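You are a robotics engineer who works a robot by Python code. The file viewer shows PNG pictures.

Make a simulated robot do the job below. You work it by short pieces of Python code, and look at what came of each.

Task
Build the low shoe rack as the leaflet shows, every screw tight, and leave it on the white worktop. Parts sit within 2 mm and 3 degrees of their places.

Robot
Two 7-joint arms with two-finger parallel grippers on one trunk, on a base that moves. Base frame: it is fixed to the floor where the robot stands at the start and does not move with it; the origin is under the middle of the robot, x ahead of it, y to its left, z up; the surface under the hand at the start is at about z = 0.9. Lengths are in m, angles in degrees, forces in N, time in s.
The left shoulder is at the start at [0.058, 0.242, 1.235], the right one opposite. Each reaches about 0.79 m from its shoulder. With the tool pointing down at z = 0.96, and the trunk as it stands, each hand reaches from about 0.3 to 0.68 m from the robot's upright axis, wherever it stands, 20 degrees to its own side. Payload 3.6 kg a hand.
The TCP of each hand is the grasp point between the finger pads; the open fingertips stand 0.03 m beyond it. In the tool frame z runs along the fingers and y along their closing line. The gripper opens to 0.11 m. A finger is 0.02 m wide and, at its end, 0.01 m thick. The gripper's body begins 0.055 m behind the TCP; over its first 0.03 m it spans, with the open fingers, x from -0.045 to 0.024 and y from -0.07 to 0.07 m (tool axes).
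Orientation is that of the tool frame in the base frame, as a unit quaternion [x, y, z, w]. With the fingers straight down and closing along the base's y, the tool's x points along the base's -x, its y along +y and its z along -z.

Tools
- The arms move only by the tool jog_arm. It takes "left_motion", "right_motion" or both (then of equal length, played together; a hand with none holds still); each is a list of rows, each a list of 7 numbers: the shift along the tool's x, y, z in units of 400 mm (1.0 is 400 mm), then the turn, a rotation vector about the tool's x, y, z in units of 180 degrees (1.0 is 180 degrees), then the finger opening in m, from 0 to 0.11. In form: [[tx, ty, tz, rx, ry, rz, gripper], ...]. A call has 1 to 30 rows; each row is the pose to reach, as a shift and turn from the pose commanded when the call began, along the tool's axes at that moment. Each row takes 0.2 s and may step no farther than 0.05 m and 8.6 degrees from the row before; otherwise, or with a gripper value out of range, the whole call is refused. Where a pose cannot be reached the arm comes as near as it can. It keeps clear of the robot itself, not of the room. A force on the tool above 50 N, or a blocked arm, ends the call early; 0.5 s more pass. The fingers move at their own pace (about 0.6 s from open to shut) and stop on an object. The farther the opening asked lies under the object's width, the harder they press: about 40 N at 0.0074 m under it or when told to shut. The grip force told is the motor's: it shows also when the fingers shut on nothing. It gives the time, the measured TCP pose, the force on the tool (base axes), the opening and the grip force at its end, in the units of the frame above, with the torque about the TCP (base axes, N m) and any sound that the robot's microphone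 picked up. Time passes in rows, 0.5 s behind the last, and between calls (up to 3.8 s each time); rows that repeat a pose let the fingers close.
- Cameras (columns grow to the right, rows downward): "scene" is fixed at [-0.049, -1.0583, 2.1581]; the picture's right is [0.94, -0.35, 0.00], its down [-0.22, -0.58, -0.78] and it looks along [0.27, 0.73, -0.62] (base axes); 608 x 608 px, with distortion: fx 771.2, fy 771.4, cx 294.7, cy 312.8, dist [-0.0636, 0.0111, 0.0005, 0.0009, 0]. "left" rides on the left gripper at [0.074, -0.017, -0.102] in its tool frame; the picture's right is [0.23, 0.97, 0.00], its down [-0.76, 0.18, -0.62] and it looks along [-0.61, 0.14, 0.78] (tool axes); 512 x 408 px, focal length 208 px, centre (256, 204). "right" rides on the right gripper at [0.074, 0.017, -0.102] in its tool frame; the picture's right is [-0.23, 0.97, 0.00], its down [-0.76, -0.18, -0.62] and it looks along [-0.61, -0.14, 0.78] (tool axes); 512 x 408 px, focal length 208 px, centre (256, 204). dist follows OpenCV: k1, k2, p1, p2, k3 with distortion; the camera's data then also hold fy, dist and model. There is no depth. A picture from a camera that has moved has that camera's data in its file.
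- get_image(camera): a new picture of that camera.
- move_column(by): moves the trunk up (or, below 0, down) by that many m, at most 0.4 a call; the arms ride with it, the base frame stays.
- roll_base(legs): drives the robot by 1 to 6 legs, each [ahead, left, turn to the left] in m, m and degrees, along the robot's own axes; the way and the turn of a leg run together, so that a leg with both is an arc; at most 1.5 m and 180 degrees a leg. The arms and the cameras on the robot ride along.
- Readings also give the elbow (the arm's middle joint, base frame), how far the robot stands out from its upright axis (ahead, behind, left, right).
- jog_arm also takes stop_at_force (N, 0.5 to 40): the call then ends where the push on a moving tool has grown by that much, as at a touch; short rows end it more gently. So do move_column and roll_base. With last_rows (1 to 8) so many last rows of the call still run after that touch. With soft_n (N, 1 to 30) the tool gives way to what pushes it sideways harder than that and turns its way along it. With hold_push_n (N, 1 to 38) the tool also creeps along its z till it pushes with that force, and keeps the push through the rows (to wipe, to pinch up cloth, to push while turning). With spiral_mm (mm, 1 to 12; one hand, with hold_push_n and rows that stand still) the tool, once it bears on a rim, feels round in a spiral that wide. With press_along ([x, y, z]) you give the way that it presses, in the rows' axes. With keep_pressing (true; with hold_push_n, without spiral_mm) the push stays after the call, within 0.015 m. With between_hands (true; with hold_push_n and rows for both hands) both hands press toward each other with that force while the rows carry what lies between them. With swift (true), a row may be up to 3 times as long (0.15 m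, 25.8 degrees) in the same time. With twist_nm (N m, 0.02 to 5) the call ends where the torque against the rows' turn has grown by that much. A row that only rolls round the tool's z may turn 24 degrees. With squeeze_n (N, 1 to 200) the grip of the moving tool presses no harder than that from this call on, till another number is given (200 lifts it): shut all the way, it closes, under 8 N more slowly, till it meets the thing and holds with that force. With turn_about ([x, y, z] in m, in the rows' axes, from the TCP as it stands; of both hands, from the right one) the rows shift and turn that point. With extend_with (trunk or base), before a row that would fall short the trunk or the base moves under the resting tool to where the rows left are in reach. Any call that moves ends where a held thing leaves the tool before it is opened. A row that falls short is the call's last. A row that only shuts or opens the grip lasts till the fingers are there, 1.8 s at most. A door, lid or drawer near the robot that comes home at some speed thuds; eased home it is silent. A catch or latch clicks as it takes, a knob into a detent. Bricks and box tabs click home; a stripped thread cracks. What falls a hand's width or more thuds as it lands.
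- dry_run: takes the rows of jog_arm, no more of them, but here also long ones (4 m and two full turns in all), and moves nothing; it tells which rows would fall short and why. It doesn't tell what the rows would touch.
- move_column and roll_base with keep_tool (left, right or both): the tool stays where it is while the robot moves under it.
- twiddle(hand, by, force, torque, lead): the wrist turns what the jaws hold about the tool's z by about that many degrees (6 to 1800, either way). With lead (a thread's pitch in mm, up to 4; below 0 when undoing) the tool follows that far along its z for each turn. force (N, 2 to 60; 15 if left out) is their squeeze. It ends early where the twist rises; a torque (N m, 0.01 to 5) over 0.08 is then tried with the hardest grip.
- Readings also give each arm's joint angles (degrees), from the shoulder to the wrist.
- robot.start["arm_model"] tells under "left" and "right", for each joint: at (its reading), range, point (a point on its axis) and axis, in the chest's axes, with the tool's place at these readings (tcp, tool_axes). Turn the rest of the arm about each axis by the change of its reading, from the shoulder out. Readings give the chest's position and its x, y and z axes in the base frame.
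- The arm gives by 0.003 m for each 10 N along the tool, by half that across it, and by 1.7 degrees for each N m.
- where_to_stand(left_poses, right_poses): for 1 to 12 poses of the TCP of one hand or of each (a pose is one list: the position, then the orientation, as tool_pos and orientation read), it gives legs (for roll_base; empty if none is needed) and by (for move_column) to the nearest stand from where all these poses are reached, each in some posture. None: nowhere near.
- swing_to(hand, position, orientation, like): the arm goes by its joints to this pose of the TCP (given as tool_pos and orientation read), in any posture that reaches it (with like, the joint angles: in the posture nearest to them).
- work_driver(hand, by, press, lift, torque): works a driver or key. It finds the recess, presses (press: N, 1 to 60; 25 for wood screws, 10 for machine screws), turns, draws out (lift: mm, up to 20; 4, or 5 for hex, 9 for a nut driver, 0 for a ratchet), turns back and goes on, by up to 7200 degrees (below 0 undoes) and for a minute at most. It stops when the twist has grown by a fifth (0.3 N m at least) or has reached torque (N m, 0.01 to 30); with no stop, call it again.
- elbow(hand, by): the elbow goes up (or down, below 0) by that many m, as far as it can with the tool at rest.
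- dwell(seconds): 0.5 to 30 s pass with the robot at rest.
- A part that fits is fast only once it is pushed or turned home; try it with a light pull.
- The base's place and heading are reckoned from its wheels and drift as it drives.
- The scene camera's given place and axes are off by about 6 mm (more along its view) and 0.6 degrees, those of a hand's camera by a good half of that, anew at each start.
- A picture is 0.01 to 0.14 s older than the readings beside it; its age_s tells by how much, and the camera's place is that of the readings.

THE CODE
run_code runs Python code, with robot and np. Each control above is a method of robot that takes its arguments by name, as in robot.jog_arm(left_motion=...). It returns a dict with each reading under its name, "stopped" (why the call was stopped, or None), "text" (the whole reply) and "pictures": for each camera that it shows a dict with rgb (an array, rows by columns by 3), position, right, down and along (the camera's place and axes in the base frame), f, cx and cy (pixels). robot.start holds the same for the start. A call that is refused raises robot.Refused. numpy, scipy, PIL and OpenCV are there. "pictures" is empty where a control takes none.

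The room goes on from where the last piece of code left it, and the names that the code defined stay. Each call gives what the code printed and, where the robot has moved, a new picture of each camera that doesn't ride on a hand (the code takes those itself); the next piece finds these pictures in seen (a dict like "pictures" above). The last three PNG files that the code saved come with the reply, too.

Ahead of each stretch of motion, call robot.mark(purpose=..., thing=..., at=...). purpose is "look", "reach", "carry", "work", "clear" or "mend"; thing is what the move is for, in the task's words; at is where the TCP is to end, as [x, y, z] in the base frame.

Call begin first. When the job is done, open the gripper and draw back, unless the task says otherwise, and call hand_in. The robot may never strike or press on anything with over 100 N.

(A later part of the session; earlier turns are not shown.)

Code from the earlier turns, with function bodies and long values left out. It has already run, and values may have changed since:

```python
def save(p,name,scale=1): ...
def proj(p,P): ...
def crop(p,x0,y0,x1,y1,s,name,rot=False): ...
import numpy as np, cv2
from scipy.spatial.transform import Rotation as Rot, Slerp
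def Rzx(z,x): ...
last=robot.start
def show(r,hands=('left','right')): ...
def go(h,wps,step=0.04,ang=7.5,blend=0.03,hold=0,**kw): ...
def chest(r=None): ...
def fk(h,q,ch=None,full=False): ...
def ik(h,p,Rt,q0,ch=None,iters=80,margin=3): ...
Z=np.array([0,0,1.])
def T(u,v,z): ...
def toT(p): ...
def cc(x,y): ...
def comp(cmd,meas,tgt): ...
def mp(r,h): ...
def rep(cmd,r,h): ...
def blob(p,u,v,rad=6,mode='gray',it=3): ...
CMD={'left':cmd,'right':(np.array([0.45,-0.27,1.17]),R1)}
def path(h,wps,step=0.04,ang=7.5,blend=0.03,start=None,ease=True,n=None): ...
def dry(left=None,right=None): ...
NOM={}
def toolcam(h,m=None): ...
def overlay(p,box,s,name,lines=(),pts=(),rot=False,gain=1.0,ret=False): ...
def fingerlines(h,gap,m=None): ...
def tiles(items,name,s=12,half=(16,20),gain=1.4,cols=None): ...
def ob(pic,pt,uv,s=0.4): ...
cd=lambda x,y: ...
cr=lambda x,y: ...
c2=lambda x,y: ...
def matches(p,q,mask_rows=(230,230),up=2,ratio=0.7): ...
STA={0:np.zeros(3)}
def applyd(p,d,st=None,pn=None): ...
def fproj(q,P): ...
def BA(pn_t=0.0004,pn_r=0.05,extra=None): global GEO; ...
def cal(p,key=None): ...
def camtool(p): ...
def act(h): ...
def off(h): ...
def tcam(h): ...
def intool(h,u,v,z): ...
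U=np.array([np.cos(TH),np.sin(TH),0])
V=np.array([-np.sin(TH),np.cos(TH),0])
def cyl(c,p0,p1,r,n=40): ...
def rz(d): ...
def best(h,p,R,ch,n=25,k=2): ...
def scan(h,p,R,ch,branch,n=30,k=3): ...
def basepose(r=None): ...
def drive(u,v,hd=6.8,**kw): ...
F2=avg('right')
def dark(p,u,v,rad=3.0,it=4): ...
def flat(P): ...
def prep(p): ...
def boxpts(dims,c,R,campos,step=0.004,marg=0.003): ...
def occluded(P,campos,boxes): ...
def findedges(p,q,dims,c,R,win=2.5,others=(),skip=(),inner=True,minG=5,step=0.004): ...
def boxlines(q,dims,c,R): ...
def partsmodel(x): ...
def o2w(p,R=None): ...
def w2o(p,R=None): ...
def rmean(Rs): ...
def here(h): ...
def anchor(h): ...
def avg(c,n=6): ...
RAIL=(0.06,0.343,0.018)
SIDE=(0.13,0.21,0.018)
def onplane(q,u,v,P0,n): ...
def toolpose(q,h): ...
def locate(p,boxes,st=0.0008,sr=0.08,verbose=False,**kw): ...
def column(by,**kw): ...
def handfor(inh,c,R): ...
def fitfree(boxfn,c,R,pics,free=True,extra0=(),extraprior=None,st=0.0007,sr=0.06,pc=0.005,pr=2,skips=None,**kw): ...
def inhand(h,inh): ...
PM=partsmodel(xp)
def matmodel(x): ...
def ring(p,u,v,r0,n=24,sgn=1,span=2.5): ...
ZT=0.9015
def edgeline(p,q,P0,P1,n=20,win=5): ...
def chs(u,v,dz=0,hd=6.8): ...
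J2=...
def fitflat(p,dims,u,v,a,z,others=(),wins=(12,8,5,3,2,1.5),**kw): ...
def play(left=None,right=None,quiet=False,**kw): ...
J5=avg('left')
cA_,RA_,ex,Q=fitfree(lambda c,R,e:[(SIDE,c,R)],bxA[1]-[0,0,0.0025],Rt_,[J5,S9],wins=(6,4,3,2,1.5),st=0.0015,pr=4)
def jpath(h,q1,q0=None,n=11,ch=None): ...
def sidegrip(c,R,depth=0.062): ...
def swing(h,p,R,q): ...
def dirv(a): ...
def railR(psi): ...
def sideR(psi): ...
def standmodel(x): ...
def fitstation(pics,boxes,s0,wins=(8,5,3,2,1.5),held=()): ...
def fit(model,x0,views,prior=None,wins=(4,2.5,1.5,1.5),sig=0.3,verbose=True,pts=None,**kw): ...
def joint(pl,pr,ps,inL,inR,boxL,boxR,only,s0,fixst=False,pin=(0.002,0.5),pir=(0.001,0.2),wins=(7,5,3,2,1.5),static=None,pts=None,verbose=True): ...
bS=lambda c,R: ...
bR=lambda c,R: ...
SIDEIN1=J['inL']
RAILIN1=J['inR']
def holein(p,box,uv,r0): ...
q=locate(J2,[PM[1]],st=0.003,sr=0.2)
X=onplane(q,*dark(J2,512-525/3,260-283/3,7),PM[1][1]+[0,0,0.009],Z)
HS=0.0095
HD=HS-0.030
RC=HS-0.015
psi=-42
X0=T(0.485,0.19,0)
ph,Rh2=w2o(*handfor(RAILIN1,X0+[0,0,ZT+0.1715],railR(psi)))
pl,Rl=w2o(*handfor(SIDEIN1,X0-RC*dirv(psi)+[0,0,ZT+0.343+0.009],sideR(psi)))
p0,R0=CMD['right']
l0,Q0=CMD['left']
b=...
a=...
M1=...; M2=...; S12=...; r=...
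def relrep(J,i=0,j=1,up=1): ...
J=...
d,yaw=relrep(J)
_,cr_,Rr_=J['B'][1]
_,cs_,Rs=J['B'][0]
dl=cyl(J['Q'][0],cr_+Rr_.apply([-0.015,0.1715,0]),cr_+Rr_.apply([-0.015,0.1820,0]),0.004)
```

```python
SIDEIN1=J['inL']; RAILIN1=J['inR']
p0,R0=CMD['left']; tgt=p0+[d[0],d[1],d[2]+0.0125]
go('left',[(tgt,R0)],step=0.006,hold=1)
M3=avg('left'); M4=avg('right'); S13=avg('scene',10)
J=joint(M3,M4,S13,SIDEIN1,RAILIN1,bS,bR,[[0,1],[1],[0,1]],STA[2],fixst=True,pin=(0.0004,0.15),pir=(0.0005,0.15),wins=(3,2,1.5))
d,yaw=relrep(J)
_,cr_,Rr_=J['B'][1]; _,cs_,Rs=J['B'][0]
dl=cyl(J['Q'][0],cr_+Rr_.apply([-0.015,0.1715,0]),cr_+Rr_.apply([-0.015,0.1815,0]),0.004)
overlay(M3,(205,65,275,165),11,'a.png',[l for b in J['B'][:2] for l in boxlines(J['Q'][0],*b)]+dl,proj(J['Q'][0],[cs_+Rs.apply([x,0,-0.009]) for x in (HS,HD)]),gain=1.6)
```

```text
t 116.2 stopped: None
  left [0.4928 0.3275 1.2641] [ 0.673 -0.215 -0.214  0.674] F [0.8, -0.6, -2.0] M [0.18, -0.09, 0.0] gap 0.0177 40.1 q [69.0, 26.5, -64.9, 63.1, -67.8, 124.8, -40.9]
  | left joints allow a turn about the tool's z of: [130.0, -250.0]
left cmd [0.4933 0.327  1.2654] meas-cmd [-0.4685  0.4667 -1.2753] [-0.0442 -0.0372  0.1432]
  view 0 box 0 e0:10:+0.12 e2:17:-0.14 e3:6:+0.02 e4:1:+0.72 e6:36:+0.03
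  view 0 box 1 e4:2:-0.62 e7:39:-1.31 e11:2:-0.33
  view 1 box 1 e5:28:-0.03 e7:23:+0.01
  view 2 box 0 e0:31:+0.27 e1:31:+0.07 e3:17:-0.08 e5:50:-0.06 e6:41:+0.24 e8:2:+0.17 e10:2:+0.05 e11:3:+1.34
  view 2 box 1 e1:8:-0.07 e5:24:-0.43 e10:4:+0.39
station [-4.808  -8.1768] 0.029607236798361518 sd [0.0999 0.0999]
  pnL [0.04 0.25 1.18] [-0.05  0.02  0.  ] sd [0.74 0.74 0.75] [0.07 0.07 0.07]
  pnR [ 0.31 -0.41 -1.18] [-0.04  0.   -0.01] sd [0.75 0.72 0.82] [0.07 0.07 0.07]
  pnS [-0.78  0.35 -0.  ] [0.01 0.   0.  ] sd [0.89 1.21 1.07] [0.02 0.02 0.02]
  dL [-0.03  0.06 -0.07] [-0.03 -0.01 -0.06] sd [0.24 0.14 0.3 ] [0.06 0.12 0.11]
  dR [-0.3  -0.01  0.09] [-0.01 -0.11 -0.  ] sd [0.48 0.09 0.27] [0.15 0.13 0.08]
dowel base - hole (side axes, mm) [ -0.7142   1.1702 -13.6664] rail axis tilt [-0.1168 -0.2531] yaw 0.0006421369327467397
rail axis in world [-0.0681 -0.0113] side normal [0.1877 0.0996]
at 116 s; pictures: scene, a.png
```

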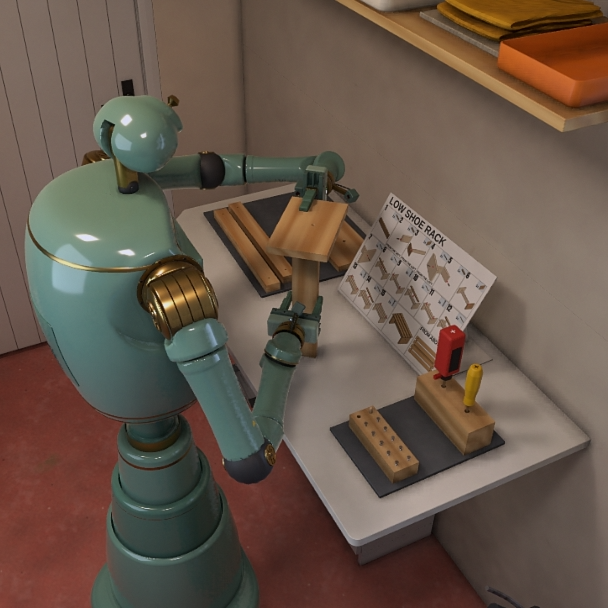

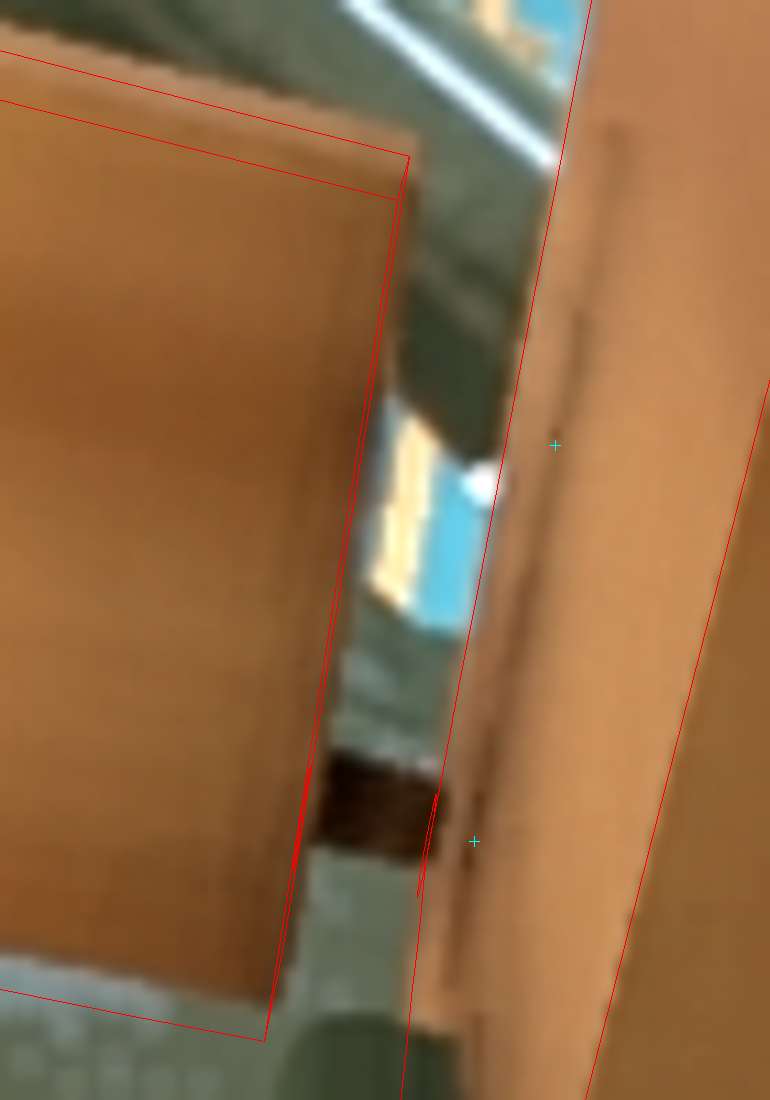

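```python
J=joint(M3,M4,S13,SIDEIN1,RAILIN1,bS,bR,[[0,1],[1],[0,1]],STA[2],fixst=True,pin=(0.0004,0.15),pir=(0.0005,0.15),wins=(6,5,4,3,2,1.5))
d,yaw=relrep(J)
_,cr_,Rr_=J['B'][1]; _,cs_,Rs=J['B'][0]
dl=cyl(J['Q'][0],cr_+Rr_.apply([-0.015,0.1715,0]),cr_+Rr_.apply([-0.015,0.1815,0]),0.004)
overlay(M3,(205,65,275,165),11,'a.png',[l for b in J['B'][:2] for l in boxlines(J['Q'][0],*b)]+dl,proj(J['Q'][0],[cs_+Rs.apply([x,0,-0.009]) for x in (HS,HD)]),gain=1.6)
```

```text
view 0 box 0 e0:10:+0.19 e2:17:-0.11 e3:6:+0.02 e4:1:+0.73 e6:36:+0.01
  view 0 box 1 e4:12:+0.91 e6:36:+0.15 e7:23:-0.03
  view 1 box 1 e5:28:-0.05 e7:23:+0.05
  view 2 box 0 e0:31:+0.25 e1:30:+0.06 e3:17:-0.08 e5:50:-0.14 e6:34:+0.16 e8:1:+1.14 e10:3:-0.15 e11:3:+1.22
  view 2 box 1 e1:8:-0.07 e5:25:-0.09 e10:4:+0.20
station [-4.8068 -8.1762] 0.02963415214829732 sd [0.0999 0.0999]
  pnL [-0.13  1.21  0.8 ] [-0.02  0.03 -0.01] sd [0.7  0.74 0.76] [0.06 0.07 0.07]
  pnR [ 0.6  -1.31 -0.9 ] [-0.03  0.01 -0.01] sd [0.7  0.73 0.84] [0.07 0.06 0.07]
  pnS [-1.06  0.22  0.23] [0.01 0.   0.  ] sd [0.89 1.2  1.08] [0.02 0.02 0.02]
  dL [ 0.06  0.08 -0.05] [-0.04  0.01 -0.05] sd [0.23 0.14 0.3 ] [0.06 0.12 0.11]
  dR [-0.23 -0.01  0.04] [-0.02 -0.09  0.03] sd [0.48 0.09 0.27] [0.15 0.13 0.08]
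dowel base - hole (side axes, mm) [  0.7593  -0.1813 -12.9117] rail axis tilt [-0.0898 -0.2814] yaw -0.016902769323596193
rail axis in world [-0.0613 -0.0583] side normal [0.1932 0.0916]
at 116 s; pictures: a.png
```

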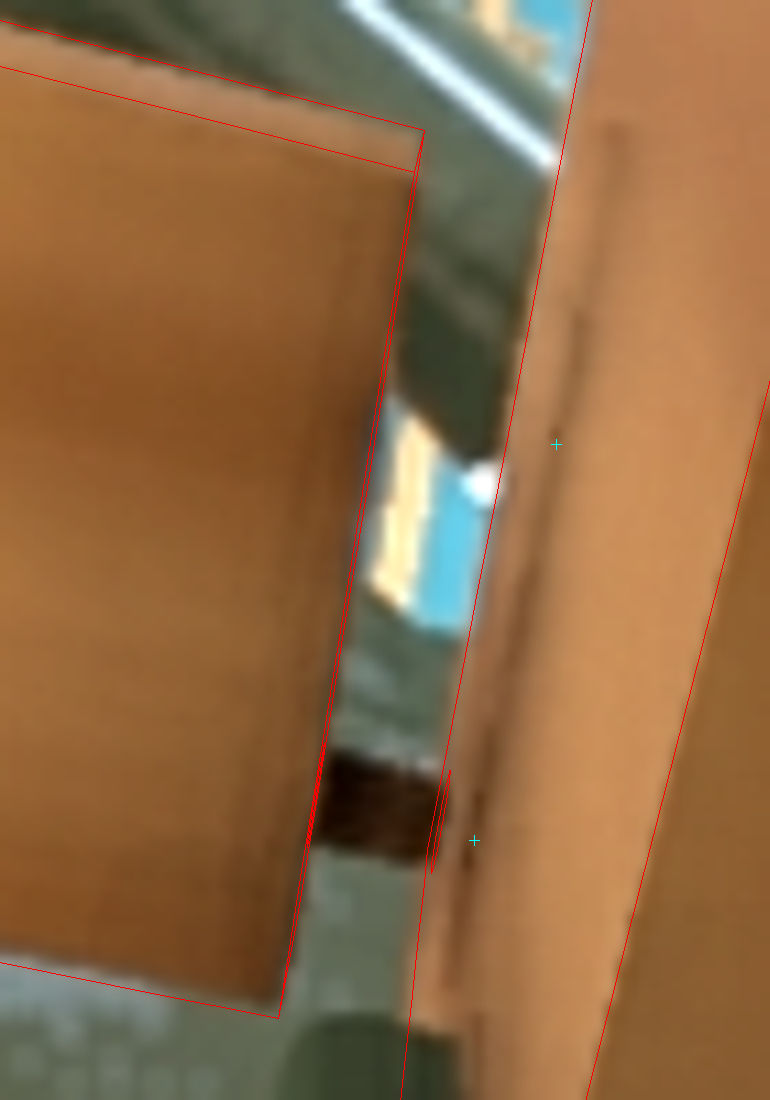

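```python
SIDEIN1=J['inL']; RAILIN1=J['inR']
p0,R0=CMD['left']; Rs=J['B'][0][2]
tgt=p0+Rs.apply([0.0007,-0.0003,-0.001])
down=R0.inv().apply([0,0,-1.]).tolist()
holeT=SIDEIN1[0]+SIDEIN1[1].apply([HD,0,-0.009])
def tilted(p,R,deg):
    Rn=R*Rot.from_rotvec([np.radians(deg),0,0]); return p+R.apply(holeT)-Rn.apply(holeT),Rn
print(tilted(tgt,R0,1)[1].apply([0,0,1]))
robot.mark(purpose='work',thing='side panel',at=(tgt-[0,0,0.011]).tolist())
a=[(tgt,R0,0.0)]*3+[(*tilted(tgt,R0,t),0.0) for t in (0.2,0.4,0.6,0.8,0.8,0.8,0.8,0.8,0.8)]
r=play(left=a,hold_push_n=12,press_along=down); show(r,['right'])
M5=avg('left'); M6=avg('right'); S14=avg('scene',10)
J=joint(M5,M6,S14,SIDEIN1,RAILIN1,bS,bR,[[0,1],[1],[0,1]],STA[2],fixst=True,pin=(0.0006,0.5),pir=(0.0005,0.3),wins=(6,5,4,3,2,1.5),verbose=False)
d,yaw=relrep(J)
overlay(M5,(205,65,275,165),11,'a.png',[l for b in J['B'][:2] for l in boxlines(J['Q'][0],*b)],gain=1.6)
```

```text
[-0.5803 -0.8143 -0.0168]
  CMD re-estimated
t 118.8 stopped: None
  left [0.4918 0.3278 1.2554] [ 0.67  -0.216 -0.216  0.677] F [-2.2, 0.2, 9.6] M [-0.29, 0.37, -0.13] gap 0.0177 39.4 q [68.4, 25.9, -65.7, 61.7, -68.4, 125.9, -43.3]
  | left joints allow a turn about the tool's z of: [130.0, -250.0]
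left cmd [0.4937 0.3272 1.2527] meas-cmd [-1.9385  0.6289  2.7469] [-1.1335  0.6527 -0.09  ]
t 118.8 stopped: None
  right [0.45   0.2337 1.073 ] [ 0.626  0.325  0.628 -0.327] F [2.8, 0.6, 2.6] M [-0.09, 0.15, -0.17] gap 0.0599 39.7 q [9.2, 29.2, -51.9, 112.1, -46.3, -8.0, -106.4]
  | left joints allow a turn about the tool's z of: [130.0, -250.0]
station [-4.8076 -8.1765] 0.02963952442271518 sd [0.0999 0.0999]
  pnL [-0.19  1.56 -0.2 ] [ 0.01  0.02 -0.02] sd [0.7  0.73 0.71] [0.06 0.06 0.07]
  pnR [ 0.58 -1.68 -0.15] [-0.02 -0.01 -0.01] sd [0.7  0.72 0.72] [0.07 0.07 0.07]
  pnS [-0.86  0.28  0.77] [0.01 0.   0.  ] sd [0.88 1.18 1.03] [0.02 0.02 0.02]
  dL [-0.17 -0.16  0.01] [ 0.06 -0.08  0.12] sd [0.25 0.11 0.35] [0.06 0.15 0.12]
  dR [-0.04  0.02  0.02] [-0.02 -0.13 -0.01] sd [0.47 0.1  0.27] [0.27 0.18 0.09]
dowel base - hole (side axes, mm) [ 0.5778 -0.3437 -3.5565] rail axis tilt [ 0.157  -0.5511] yaw 0.16665285019307505
rail axis in world [0.0215 0.089 ] side normal [0.2741 0.6034]
at 119 s; pictures: scene, a.png
```

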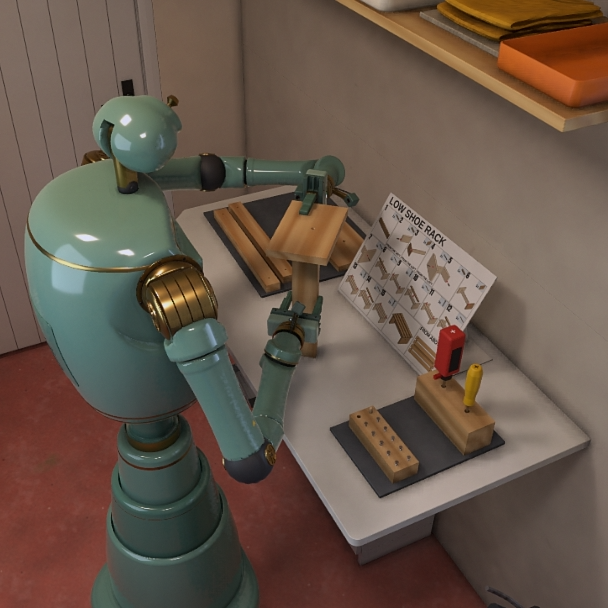

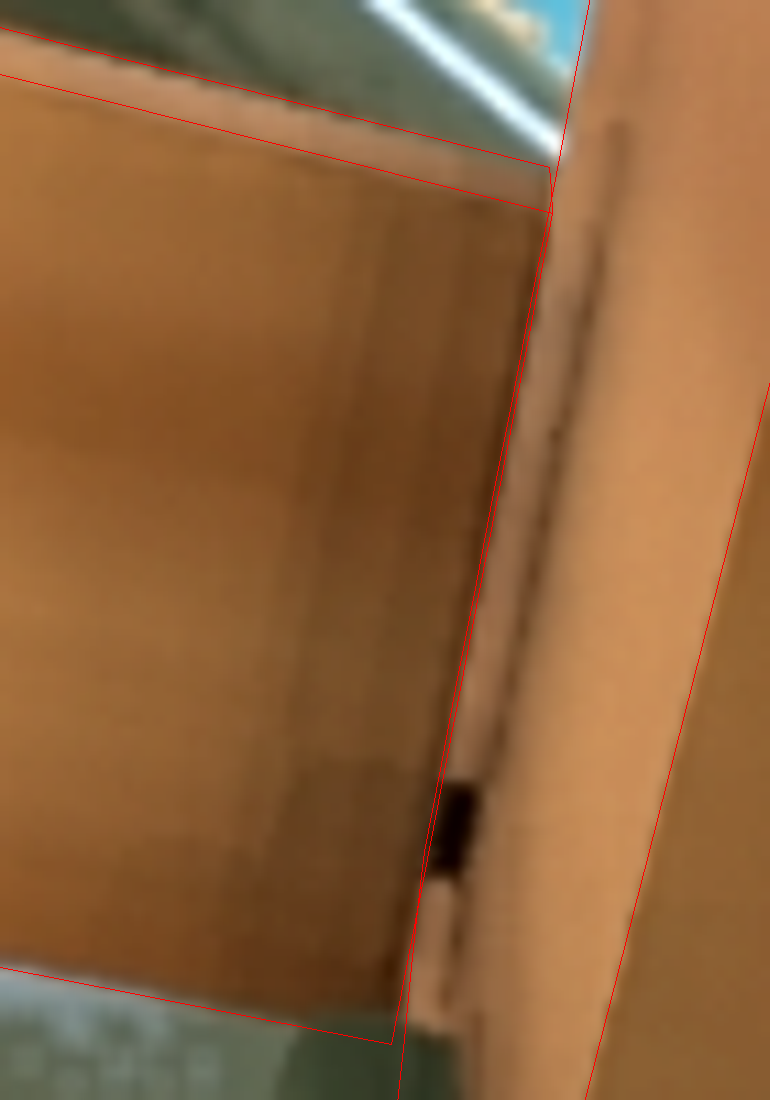

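```python
p0,R0=CMD['left']; p0s=p0+[-0.0008,0,0]
down=R0.inv().apply([0,0,-1.]).tolist()
a=[(*tilted(p0s,R0,t),0.0) for t in (0.5,1.0,1.4,1.7,1.9,2.0,2.0,2.0,2.0,2.0)]
r=play(left=a,hold_push_n=25,press_along=down); show(r,['right'])
M7=avg('left'); M8=avg('right'); S15=avg('scene',10)
J=joint(M7,M8,S15,SIDEIN1,RAILIN1,bS,bR,[[0,1],[1],[0,1]],STA[2],fixst=True,pin=(0.0006,0.6),pir=(0.0005,0.3),wins=(6,5,4,3,2,1.5),verbose=False)
d,yaw=relrep(J)
overlay(M7,(205,65,275,165),11,'a.png',gain=1.6)
```

```text
CMD re-estimated
t 121.0 stopped: None
  left [0.4915 0.3285 1.2538] [ 0.67  -0.218 -0.216  0.676] F [0.5, 0.4, 22.3] M [-0.79, 0.78, 0.05] gap 0.0177 40.0 q [68.5, 25.7, -66.2, 61.2, -68.9, 126.5, -44.2]
  | left joints allow a turn about the tool's z of: [130.0, -250.0]
left cmd [0.4923 0.3273 1.2457] meas-cmd [-0.8107  1.2083  8.1003] [-2.7311  1.6392 -0.2759]
t 121.0 stopped: None
  right [0.4495 0.2338 1.073 ] [ 0.626  0.325  0.63  -0.326] F [2.2, 1.1, 2.7] M [0.01, -0.09, -0.16] gap 0.0599 39.4 q [9.0, 29.0, -51.8, 112.0, -46.5, -8.1, -106.5]
  | left joints allow a turn about the tool's z of: [130.0, -250.0]
station [-4.8075 -8.1741] 0.029663792777289404 sd [0.0999 0.0999]
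  pnL [-0.3   1.54  0.06] [-0.01  0.03 -0.02] sd [0.69 0.72 0.71] [0.06 0.06 0.07]
  pnR [ 0.69 -1.42 -0.08] [-0.02 -0.02 -0.01] sd [0.69 0.71 0.73] [0.07 0.07 0.07]
  pnS [-0.89 -0.26  0.04] [0. 0. 0.] sd [0.88 1.18 1.04] [0.02 0.02 0.02]
  dL [-0.06  0.09 -0.02] [-0.07 -0.11  0.06] sd [0.26 0.18 0.37] [0.07 0.17 0.18]
  dR [-0.02  0.02  0.03] [-0.02 -0.11 -0.04] sd [0.47 0.1  0.28] [0.28 0.18 0.08]
dowel base - hole (side axes, mm) [ 0.3452 -0.4793 -0.1966] rail axis tilt [-0.0398 -0.3727] yaw 0.21759272956932812
rail axis in world [-0.0996  0.1637] side normal [0.1805 0.4128]
at 121 s; pictures: scene, a.png
```

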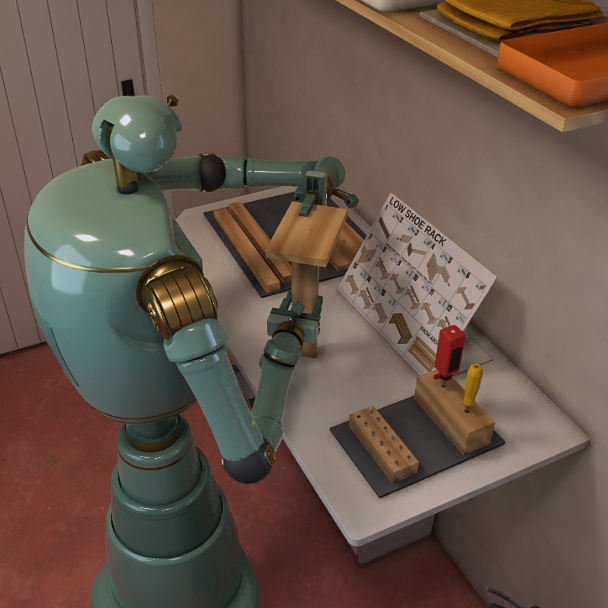

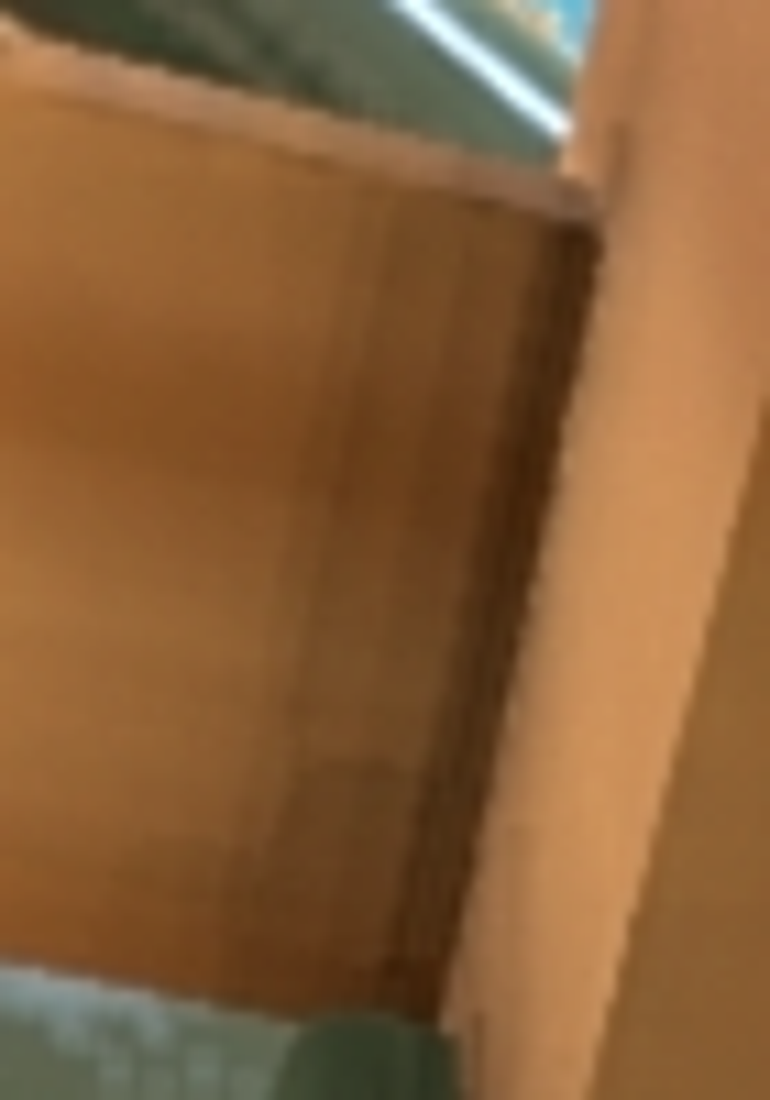

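```python
pm,Rm=here('left'); p0,R0=CMD['left']; Rn=R0*Rot.from_rotvec([np.radians(-2.8),0,0])
pn_=np.array([pm[0],pm[1],pm[2]+0.0006])
a=path('left',[(pn_+[0,0,0.0018],Rn,0.0)],n=4); a+=[a[-1]]*2
r=play(left=a); show(r,['right'])
def gpts(h,gap):
    P=[[x,s*(gap/2+y),z] for x in (-0.01,0.01) for s in (-1,1) for y,z in ((0,0.03),(0.01,0.03),(0.018,0.0),(0,0),(0.025,-0.05),(0,-0.03))]
    P+=[[x,y,z] for x in (-0.045,-0.01,0.024) for y in (-0.07,-0.035,0,0.035,0.07) for z in (-0.055,-0.085,-0.11)]
    c=NOM[h][0]; P+=[c+[x,y,z] for x in (-0.018,0.018) for y in (-0.018,0.018) for z in (-0.025,0.008)]
    return np.array(P,float)
def boxdist(P,b):
    d=np.abs(b[2].inv().apply(P-b[1]))-np.array(b[0])/2; return np.linalg.norm(np.maximum(d,0),axis=1)+np.minimum(d.max(1),0)
def clear(h,q,boxes,gap,ch=None,held=None):
    x,R,pts,_=fk(h,q,ch,True); G=o2w(x+gpts(h,gap)@R.T)
    if held is not None: G=np.vstack([G,o2w(x+held@R.T)])
    arm=o2w(np.array([pts[3]+(pts[5]-pts[3])*t for t in np.linspace(0,1,8)]+[x-0.14*R[:,2]]))
    return [min(boxdist(G,b).min(),boxdist(arm,b).min()-0.06) for b in boxes]
def jclear(h,q1,boxes,gap,q0=None,n=13,held=None):
    q0=np.array(last[h+'_joint angles'] if q0 is None else q0)
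    for t in np.linspace(0,1,n):
        q=q0+(np.array(q1)-q0)*t; x,R,pts,_=fk(h,q,None,True); print(round(t,2),toT(o2w(x)),'z',toT(R[:,2]),'wr',toT(o2w(pts[5])),np.round(clear(h,q,boxes,gap,held=held),3))
def handbox(h):
    p,R=o2w(*here(h)); return [((0.07,0.14,0.16),p+R.apply([-0.01,0,-0.135]),R),((0.04,0.04,0.04),p+R.apply(NOM[h][0]+[0,0,-0.01]),R),((0.02,0.11,0.085),p+R.apply([0,0,-0.0125]),R)]
SB,RB=J['B'][:2]
def holdpose(RB,back=0.013,up=0.085):
    t=RB[2].apply([1,0,0]); ax=RB[2].apply([0,1,0]); return w2o(RB[1]-back*t+up*ax,Rzx(t,-ax))
pH,RH=holdpose(RB); pPre=holdpose(RB,0.075)[0]
pW=pn_-Rn.apply([0,0,0.085]); qW,e=ik('left',pW,Rn,last['left_joint angles']); print(qW,e)
for br in (1,-1): print(scan('left',pPre,RH,chest(),br,n=40,k=4)); print('   ',scan('left',pH,RH,chest(),br,n=40,k=3))
```

```text
t 122.3 stopped: None
  left [0.4914 0.3262 1.253 ] [ 0.673 -0.215 -0.214  0.674] F [0.0, -0.3, -1.9] M [-0.01, -0.05, 0.04] gap 0.0177 40.3 q [68.1, 26.3, -65.5, 62.6, -68.5, 124.9, -42.4]
  | left joints allow a turn about the tool's z of: [130.0, -250.0]
left cmd [0.4925 0.3274 1.255 ] meas-cmd [-1.0657 -1.2157 -2.0127] [-0.0442 -0.0372  0.1432]
t 122.3 stopped: None
  right [0.4496 0.2334 1.073 ] [ 0.626  0.325  0.629 -0.327] F [-0.2, 0.2, 2.3] M [0.08, -0.17, -0.02] gap 0.0599 39.4 q [8.8, 29.1, -51.7, 112.1, -46.6, -7.7, -106.5]
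  | left joints allow a turn about the tool's z of: [130.0, -250.0]
[  84.5308   22.1302 -101.0738   36.1163  -65.0433  153.8151  -80.5965] 0.014432918083503585
7 [ -21    4  -13  137 -138   43  121] el[0.03 0.44 1.07] || 7 [  23   52  -70  137  119   40 -104] el[0.21 0.65 1.17] || 7 [ -22   -3  -10  137 -137   50  112] el[0.02 0.4  1.07] || 7 [  51   53 -101  137  107   58  -93] el[0.28 0.66 1.22]
    16 [  80   36 -126  128  109   77  -84] el[0.38 0.58 1.29] || 16 [  66   41 -110  128  112   65  -89] el[0.35 0.61 1.25] || 16 [  34   42  -74  128  126   42 -107] el[0.26 0.61 1.16]
7 [  51   53 -100  137  -42  -57  118] el[0.28 0.66 1.22] || 7 [ 17  50 -63 137 -39 -36  91] el[0.19 0.65 1.16] || 7 [-21   4 -13 137  63 -42 -37] el[0.03 0.44 1.07] || 7 [ -2  39 -41 137 -15 -23  52] el[0.13 0.61 1.11]
    16 [ 26  40 -66 128 -29 -37  84] el[0.24 0.6  1.14] || 16 [ 56  43 -98 128 -34 -57 117] el[0.32 0.62 1.22] || 16 [-11  -3 -17 128  55 -44 -33] el[0.08 0.4  1.06]
at 122 s; pictures: scene
```

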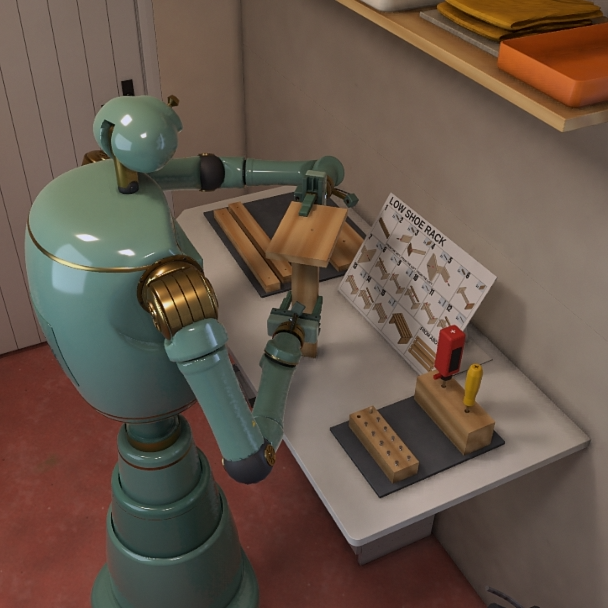

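```python
tdir=RB[2].apply([1,0,0]); zl=Rn.apply([0,0,1])
obst=[SB,RB]+handbox('right')
pW1=pn_-0.075*tdir-0.02*zl
for back,side_,dn,yw in ((0.10,0.03,0.05,25),(0.11,0.04,0.08,35)):
    pW=pn_-back*tdir-side_*zl-[0,0,dn]; RW=rz(yw)*Rn
    qW,e=ik('left',pW,RW,last['left_joint angles']); print(qW,e)
    qP,e=ik('left',pPre,RH,[30,52,-78,137,-42,-42,102]); print(qP,e)
    jclear('left',qP,obst,0.05,q0=qW)
```

```text
[ 43.3468  53.9844 -51.4018  93.2507 -52.9631  91.3615 -29.3746] 2.7664908256609575e-05
[ 29.4881  52.8867 -76.7496 136.745  -41.9131 -43.9714 102.6289] 3.6655747116715904e-06
0.0 [0.4678 0.3487 1.2029] z [-0.2969 -0.9549  0.0006] wr [0.524  0.5301 1.2027] [0.038 0.1   0.176 0.222 0.123]
0.08 [0.4685 0.3254 1.1826] z [-0.2216 -0.9738 -0.0508] wr [0.5105 0.5105 1.1922] [0.032 0.075 0.151 0.201 0.093]
0.17 [0.4688 0.3043 1.1653] z [-0.1403 -0.986  -0.09  ] wr [0.4954 0.4916 1.1824] [0.04  0.054 0.128 0.179 0.067]
0.25 [0.4685 0.2853 1.1513] z [-0.054  -0.9917 -0.117 ] wr [0.4786 0.4737 1.1735] [0.036 0.035 0.109 0.161 0.044]
0.33 [0.4675 0.2686 1.1406] z [ 0.0359 -0.9906 -0.1322] wr [0.4605 0.4568 1.1657] [0.036 0.019 0.092 0.143 0.026]
0.42 [0.4657 0.2544 1.1332] z [ 0.1283 -0.9823 -0.1365] wr [0.4412 0.441  1.1591] [0.036 0.009 0.078 0.127 0.012]
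0.5 [0.4631 0.2429 1.129 ] z [ 0.2219 -0.9662 -0.1312] wr [0.4208 0.4264 1.1539] [0.033 0.004 0.065 0.113 0.008]
0.58 [0.4596 0.2342 1.1278] z [ 0.3156 -0.9416 -0.1177] wr [0.3995 0.4131 1.1502] [0.034 0.001 0.055 0.1   0.01 ]
0.67 [0.4553 0.2287 1.1293] z [ 0.4082 -0.9076 -0.0981] wr [0.3776 0.401  1.148 ] [0.037 0.001 0.049 0.09  0.015]
0.75 [0.4501 0.2264 1.1334] z [ 0.4984 -0.8638 -0.0742] wr [0.3553 0.3904 1.1475] [0.042 0.002 0.049 0.084 0.023]
0.83 [0.444  0.2275 1.1395] z [ 0.585  -0.8097 -0.0481] wr [0.3327 0.3812 1.1487] [0.051 0.005 0.048 0.082 0.034]
0.92 [0.437  0.232  1.1473] z [ 0.6667 -0.745  -0.0217] wr [0.3102 0.3735 1.1515] [0.064 0.01  0.051 0.085 0.048]
1.0 [0.4291 0.24   1.1566] z [ 0.7423 -0.6701  0.0032] wr [0.288  0.3672 1.1561] [0.076 0.022 0.061 0.092 0.063]
[ 34.0839  58.0079 -47.5509  96.4283 -47.9764  80.3531 -30.4231] 1.2153541117736785e-05
[ 29.4881  52.8867 -76.7496 136.745  -41.9131 -43.9714 102.6289] 3.6655747116715904e-06
0.0 [0.467  0.3628 1.1728] z [-0.1266 -0.992   0.0007] wr [0.491  0.5512 1.1727] [0.056 0.115 0.179 0.235 0.117]
0.08 [0.4682 0.3404 1.156 ] z [-0.0628 -0.9968 -0.0496] wr [0.48   0.5298 1.1655] [0.059 0.092 0.156 0.213 0.091]
0.17 [0.4686 0.3199 1.1421] z [ 0.0057 -0.996  -0.0891] wr [0.4674 0.5091 1.159 ] [0.065 0.07  0.137 0.193 0.067]
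0.25 [0.4684 0.3013 1.1311] z [ 0.078  -0.99   -0.1177] wr [0.4534 0.4893 1.1534] [0.063 0.051 0.119 0.176 0.045]
0.33 [0.4674 0.2846 1.1231] z [ 0.1532 -0.9789 -0.1354] wr [0.4381 0.4706 1.1489] [0.059 0.036 0.103 0.159 0.026]
0.42 [0.4656 0.2701 1.1183] z [ 0.2304 -0.9626 -0.1426] wr [0.4217 0.4529 1.1454] [0.054 0.025 0.089 0.144 0.011]
0.5 [0.4629 0.2578 1.1164] z [ 0.3085 -0.9409 -0.1403] wr [0.4042 0.4365 1.1431] [0.05  0.015 0.076 0.129 0.005]
0.58 [0.4594 0.2479 1.1174] z [ 0.3865 -0.9132 -0.1293] wr [0.3859 0.4213 1.142 ] [ 0.048  0.009  0.065  0.115 -0.001]
0.67 [0.455  0.2406 1.121 ] z [ 0.4634 -0.8792 -0.1111] wr [0.3669 0.4075 1.1422] [0.049 0.006 0.056 0.102 0.006]
0.75 [0.4498 0.236  1.1271] z [ 0.5384 -0.8382 -0.0871] wr [0.3474 0.3952 1.1437] [0.052 0.007 0.053 0.093 0.017]
0.83 [0.4437 0.2343 1.1353] z [ 0.6104 -0.7899 -0.0589] wr [0.3276 0.3843 1.1465] [0.058 0.012 0.051 0.089 0.03 ]
0.92 [0.4368 0.2356 1.1452] z [ 0.6787 -0.7339 -0.0283] wr [0.3078 0.375  1.1506] [0.068 0.014 0.052 0.089 0.045]
1.0 [0.4291 0.24   1.1566] z [ 0.7423 -0.6701  0.0032] wr [0.288  0.3672 1.1561] [0.076 0.022 0.061 0.092 0.063]
at 122 s; pictures: none, as the robot has not moved
```

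```python
pW=pn_-0.09*tdir-0.025*zl-[0,0,0.02]; RW=rz(10)*Rn
qW,e=ik('left',pW,RW,last['left_joint angles']); print(qW,e)
pP2=pPre+0.065*dirv(psi+90); RP2=rz(-5)*RH
qP,e=ik('left',pP2,RP2,[30,52,-78,137,-42,-42,102]); print(qP,e)
jclear('left',qP,obst,0.05,q0=qW)
a=[(pn_-[0,0,0.0015],Rn,0.03),(pn_-[0,0,0.0015],Rn,0.05)]
a+=path('left',[(pW1,Rn,0.05),(pW,RW,0.05)],start=(a[-1][0],Rn),step=0.025)
dry(left=a)
```

```text
[ 55.4338  46.5585 -58.0567  84.3528 -60.5438 111.2754 -35.2393] 0.00010718208569833812
[ 30.168   61.1916 -67.861  129.3801 -60.0678 -23.9676 121.0378] 6.800155041147915e-05
0.0 [0.4718 0.3383 1.2329] z [-0.5337 -0.8457  0.0006] wr [0.5731 0.499  1.2328] [0.034 0.091 0.185 0.214 0.139]
0.08 [0.4725 0.3225 1.2049] z [-0.4509 -0.8885 -0.0852] wr [0.5581 0.4914 1.2211] [0.017 0.07  0.162 0.201 0.107]
0.17 [0.4743 0.3089 1.1801] z [-0.3572 -0.9207 -0.1576] wr [0.5421 0.4839 1.21  ] [0.025 0.054 0.142 0.186 0.081]
0.25 [0.4768 0.2975 1.1589] z [-0.2548 -0.9429 -0.2145] wr [0.5251 0.4767 1.1996] [0.024 0.044 0.128 0.171 0.061]
0.33 [0.4796 0.288  1.1418] z [-0.1462 -0.956  -0.2545] wr [0.5073 0.4697 1.1901] [0.026 0.036 0.118 0.165 0.047]
0.42 [0.4824 0.2805 1.1289] z [-0.0335 -0.9604 -0.2768] wr [0.4886 0.463  1.1815] [0.026 0.034 0.11  0.162 0.033]
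0.5 [0.4847 0.275  1.1206] z [ 0.0809 -0.9563 -0.2812] wr [0.4692 0.4567 1.174 ] [0.03  0.032 0.105 0.156 0.023]
0.58 [0.4862 0.2715 1.1167] z [ 0.1945 -0.9435 -0.2683] wr [0.4491 0.4507 1.1677] [0.035 0.024 0.101 0.15  0.019]
0.67 [0.4866 0.27   1.1171] z [ 0.3053 -0.9218 -0.239 ] wr [0.4285 0.4451 1.1626] [0.039 0.019 0.098 0.144 0.02 ]
0.75 [0.4857 0.2708 1.1217] z [ 0.4112 -0.8905 -0.195 ] wr [0.4075 0.4399 1.1588] [0.044 0.014 0.098 0.141 0.023]
0.83 [0.4832 0.274  1.1301] z [ 0.5102 -0.8489 -0.1384] wr [0.3861 0.4353 1.1564] [0.052 0.014 0.102 0.14  0.03 ]
0.92 [0.4789 0.2798 1.1419] z [ 0.6007 -0.7963 -0.0715] wr [0.3646 0.431  1.1555] [0.066 0.017 0.107 0.144 0.045]
1.0 [0.4726 0.2883 1.1566] z [ 0.6811 -0.7322  0.003 ] wr [0.3431 0.4273 1.1561] [0.076 0.026 0.109 0.152 0.067]
every row is in reach
at 122 s; pictures: scene
```

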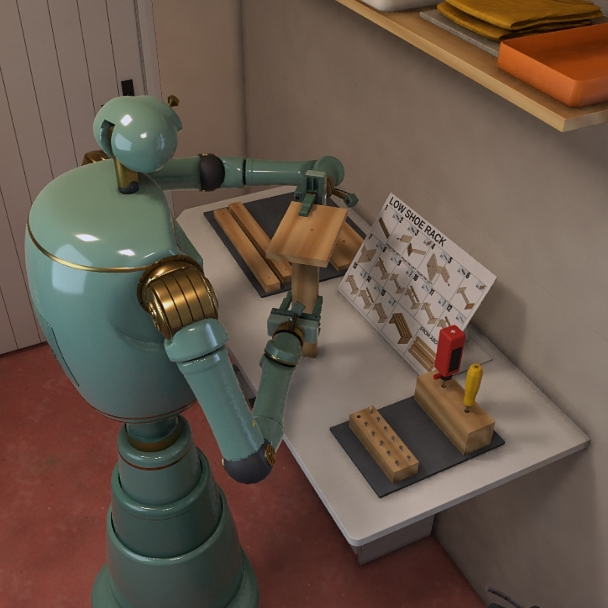

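```python
pW=pn_-0.105*tdir-0.04*zl-[0,0,0.04]; RW=rz(22)*Rn
qW,e=ik('left',pW,RW,last['left_joint angles']); print(qW,e)
pP2=pPre+0.09*dirv(psi+90)-0.02*tdir+[0,0,0.01]; RP2=rz(-10)*RH
qP,e=ik('left',pP2,RP2,[30,58,-72,133,-50,-32,112]); print(qP,e)
cl=np.array([clear('left',qW+(qP-qW)*t,obst,0.05) for t in np.linspace(0,1,21)]); print(cl.min(0))
a=[(pn_-[0,0,0.0015],Rn,0.03),(pn_-[0,0,0.0015],Rn,0.05)]
a+=path('left',[(pW1,Rn,0.05),(pW,RW,0.05)],start=(a[-1][0],Rn),step=0.025)
r=dry(left=a)
if 'every row' in r['text'] and cl.min()>0.028:
    robot.mark(purpose='clear',thing='side panel',at=pW.tolist())
    play(left=a)
    cl=np.array([clear('left',np.array(last['left_joint angles'])*(1-t)+qP*t,obst,0.05) for t in np.linspace(0,1,21)]); print(cl.min(0))
    if cl.min()>0.025:
        robot.mark(purpose='reach',thing='rail',at=pH.tolist())
        swing('left',pP2,RP2,qP)
        N1=avg('left'); save(N1,'a.png',2)
```

```text
[ 46.4943  53.697  -52.637   90.3855 -54.5356  97.7886 -31.5415] 1.6114864920015805e-05
[ 24.8288  66.8403 -58.1239 127.4303 -97.9875 -14.1751 157.9619] 0.00011509869565742315
[0.0374 0.0586 0.1432 0.1812 0.0713]
every row is in reach
t 125.0 stopped: None
  left [0.4302 0.4197 1.2117] [ 0.703 -0.083 -0.083  0.702] F [-0.5, -0.3, 0.2] M [0.01, -0.01, -0.01] gap 0.0496 0.0 q [47.5, 54.3, -54.4, 90.8, -53.3, 96.9, -31.8]
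  | left joints allow a turn about the tool's z of: [150.0, -220.0]
left cmd [0.4299 0.4206 1.2128] meas-cmd [ 0.2728 -0.8826 -1.1496] [ 0.1282  0.0262 -0.0014]
[0.0378 0.0587 0.1433 0.1813 0.0707]
t 128.6 stopped: None
  left [0.4379 0.3831 1.1666] [ 0.271  0.653 -0.273  0.653] F [0.0, -0.1, -0.5] M [0.03, -0.01, 0.0] gap 0.0496 0.1 q [24.8, 67.2, -58.2, 127.9, -96.6, -14.3, 156.8]
left cmd [0.4382 0.3821 1.1665] meas-cmd [-0.3173  0.9592  0.0563] [0.0195 0.1527 0.0471]
at 129 s; pictures: scene, a.png
```

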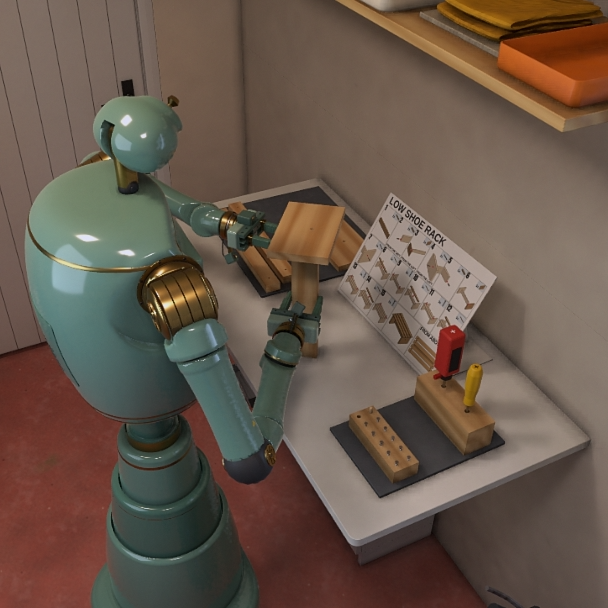

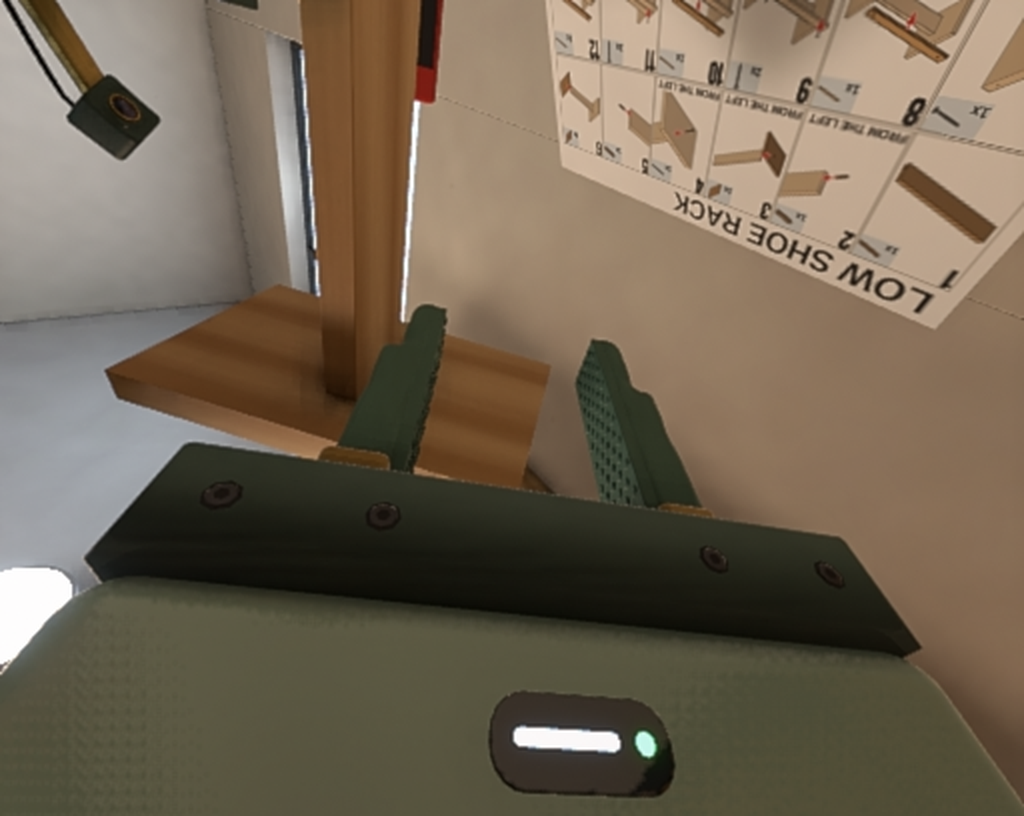

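```python
pPre=holdpose(RB,0.072)[0]
a=path('left',[(pPre+0.015*dirv(psi+90)-0.004*tdir,RH,0.05),(pPre,RH,0.05),(pPre+0.02*tdir,RH,0.045)],step=0.02,blend=0.008)
r=dry(left=a+path('left',[(pH,RH)],start=(a[-1][0],RH)))
if 'every row' in r['text']:
    play(left=a)
    N2=avg('left'); N3=avg('right'); S16=avg('scene',10)
    def bT(c,R,e=(0,)):
        Rs=R*Rot.from_matrix(np.array([[1,0,0],[0,0,1],[0,-1,0.]])); Rs=Rs*Rot.from_rotvec([0,0,e[0]])
        dow=c+R.apply([-0.015,0.1715,0]); return [(RAIL,c,R),(SIDE,dow-Rs.apply([HD,0,-0.009]),Rs)]
    c,R,ex,Q=fitfree(bT,RB[1],RB[2],[N2,(N3,[0]),S16],extra0=[0.0],extraprior=[0.02],wins=(6,4,3,2,1.5),st=0.0012)
    TB=bT(c,R,ex); pw,Rw=toolpose(Q[0],'left'); print('rail in left tool',Rw.inv().apply(c-pw)*1000,(Rw.inv()*R).as_matrix())
    overlay(N2,(90,0,430,260),4,'a.png',[l for b in TB for l in boxlines(Q[0],*b)],gain=1.3)
```

```text
every row is in reach
t 130.5 stopped: None
  left [0.4194 0.2836 1.155 ] [ 0.214  0.673 -0.213  0.675] F [0.6, -0.6, 0.4] M [0.0, -0.04, 0.01] gap 0.0445 0.0 q [26.4, 47.9, -70.8, 134.0, -36.7, -40.9, 94.4]
  | left joints allow a turn about the tool's z of: [330.0, -210.0]
left cmd [0.4215 0.2838 1.1567] meas-cmd [-2.0552 -0.1826 -1.6815] [ 0.1788 -0.0606  0.122 ]
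  view 0 box 0 e3:5:-0.27 e4:36:-0.01 e5:27:+0.61 e7:37:-0.06
  view 0 box 1 e0:11:+0.03 e6:15:-0.13
  view 1 box 0 e5:20:-0.00 e7:20:+0.02
  view 2 box 0 e1:9:-0.10 e5:17:-0.07 e10:4:+0.27
  view 2 box 1 e0:32:+0.03 e1:29:-0.12 e3:32:-0.02 e5:50:-0.01 e6:10:+0.13 e8:4:-0.11 e10:4:+0.07 e11:3:+1.37
 shift(uvz) [ 0.0652  1.0181 -0.0356] rot [-1.0413 -0.0551  0.9061] extra [0.0282] sd [0.85 0.83 1.15] [0.09 0.08 0.2 ]
   pn [0.35 0.48 0.  ] [-0.013  0.008  0.008]
   pn [ 0.15 -0.55  0.01] [-0.009 -0.015 -0.001]
   pn [-1.36  0.05 -0.03] [0.005 0.007 0.006]
rail in left tool [83.0068 -0.8302 51.1869] [[-0.0133 -0.9998 -0.0149]
 [ 0.0138  0.0148 -0.9998]
 [ 0.9998 -0.0136  0.0136]]
at 130 s; pictures: scene, a.png
```

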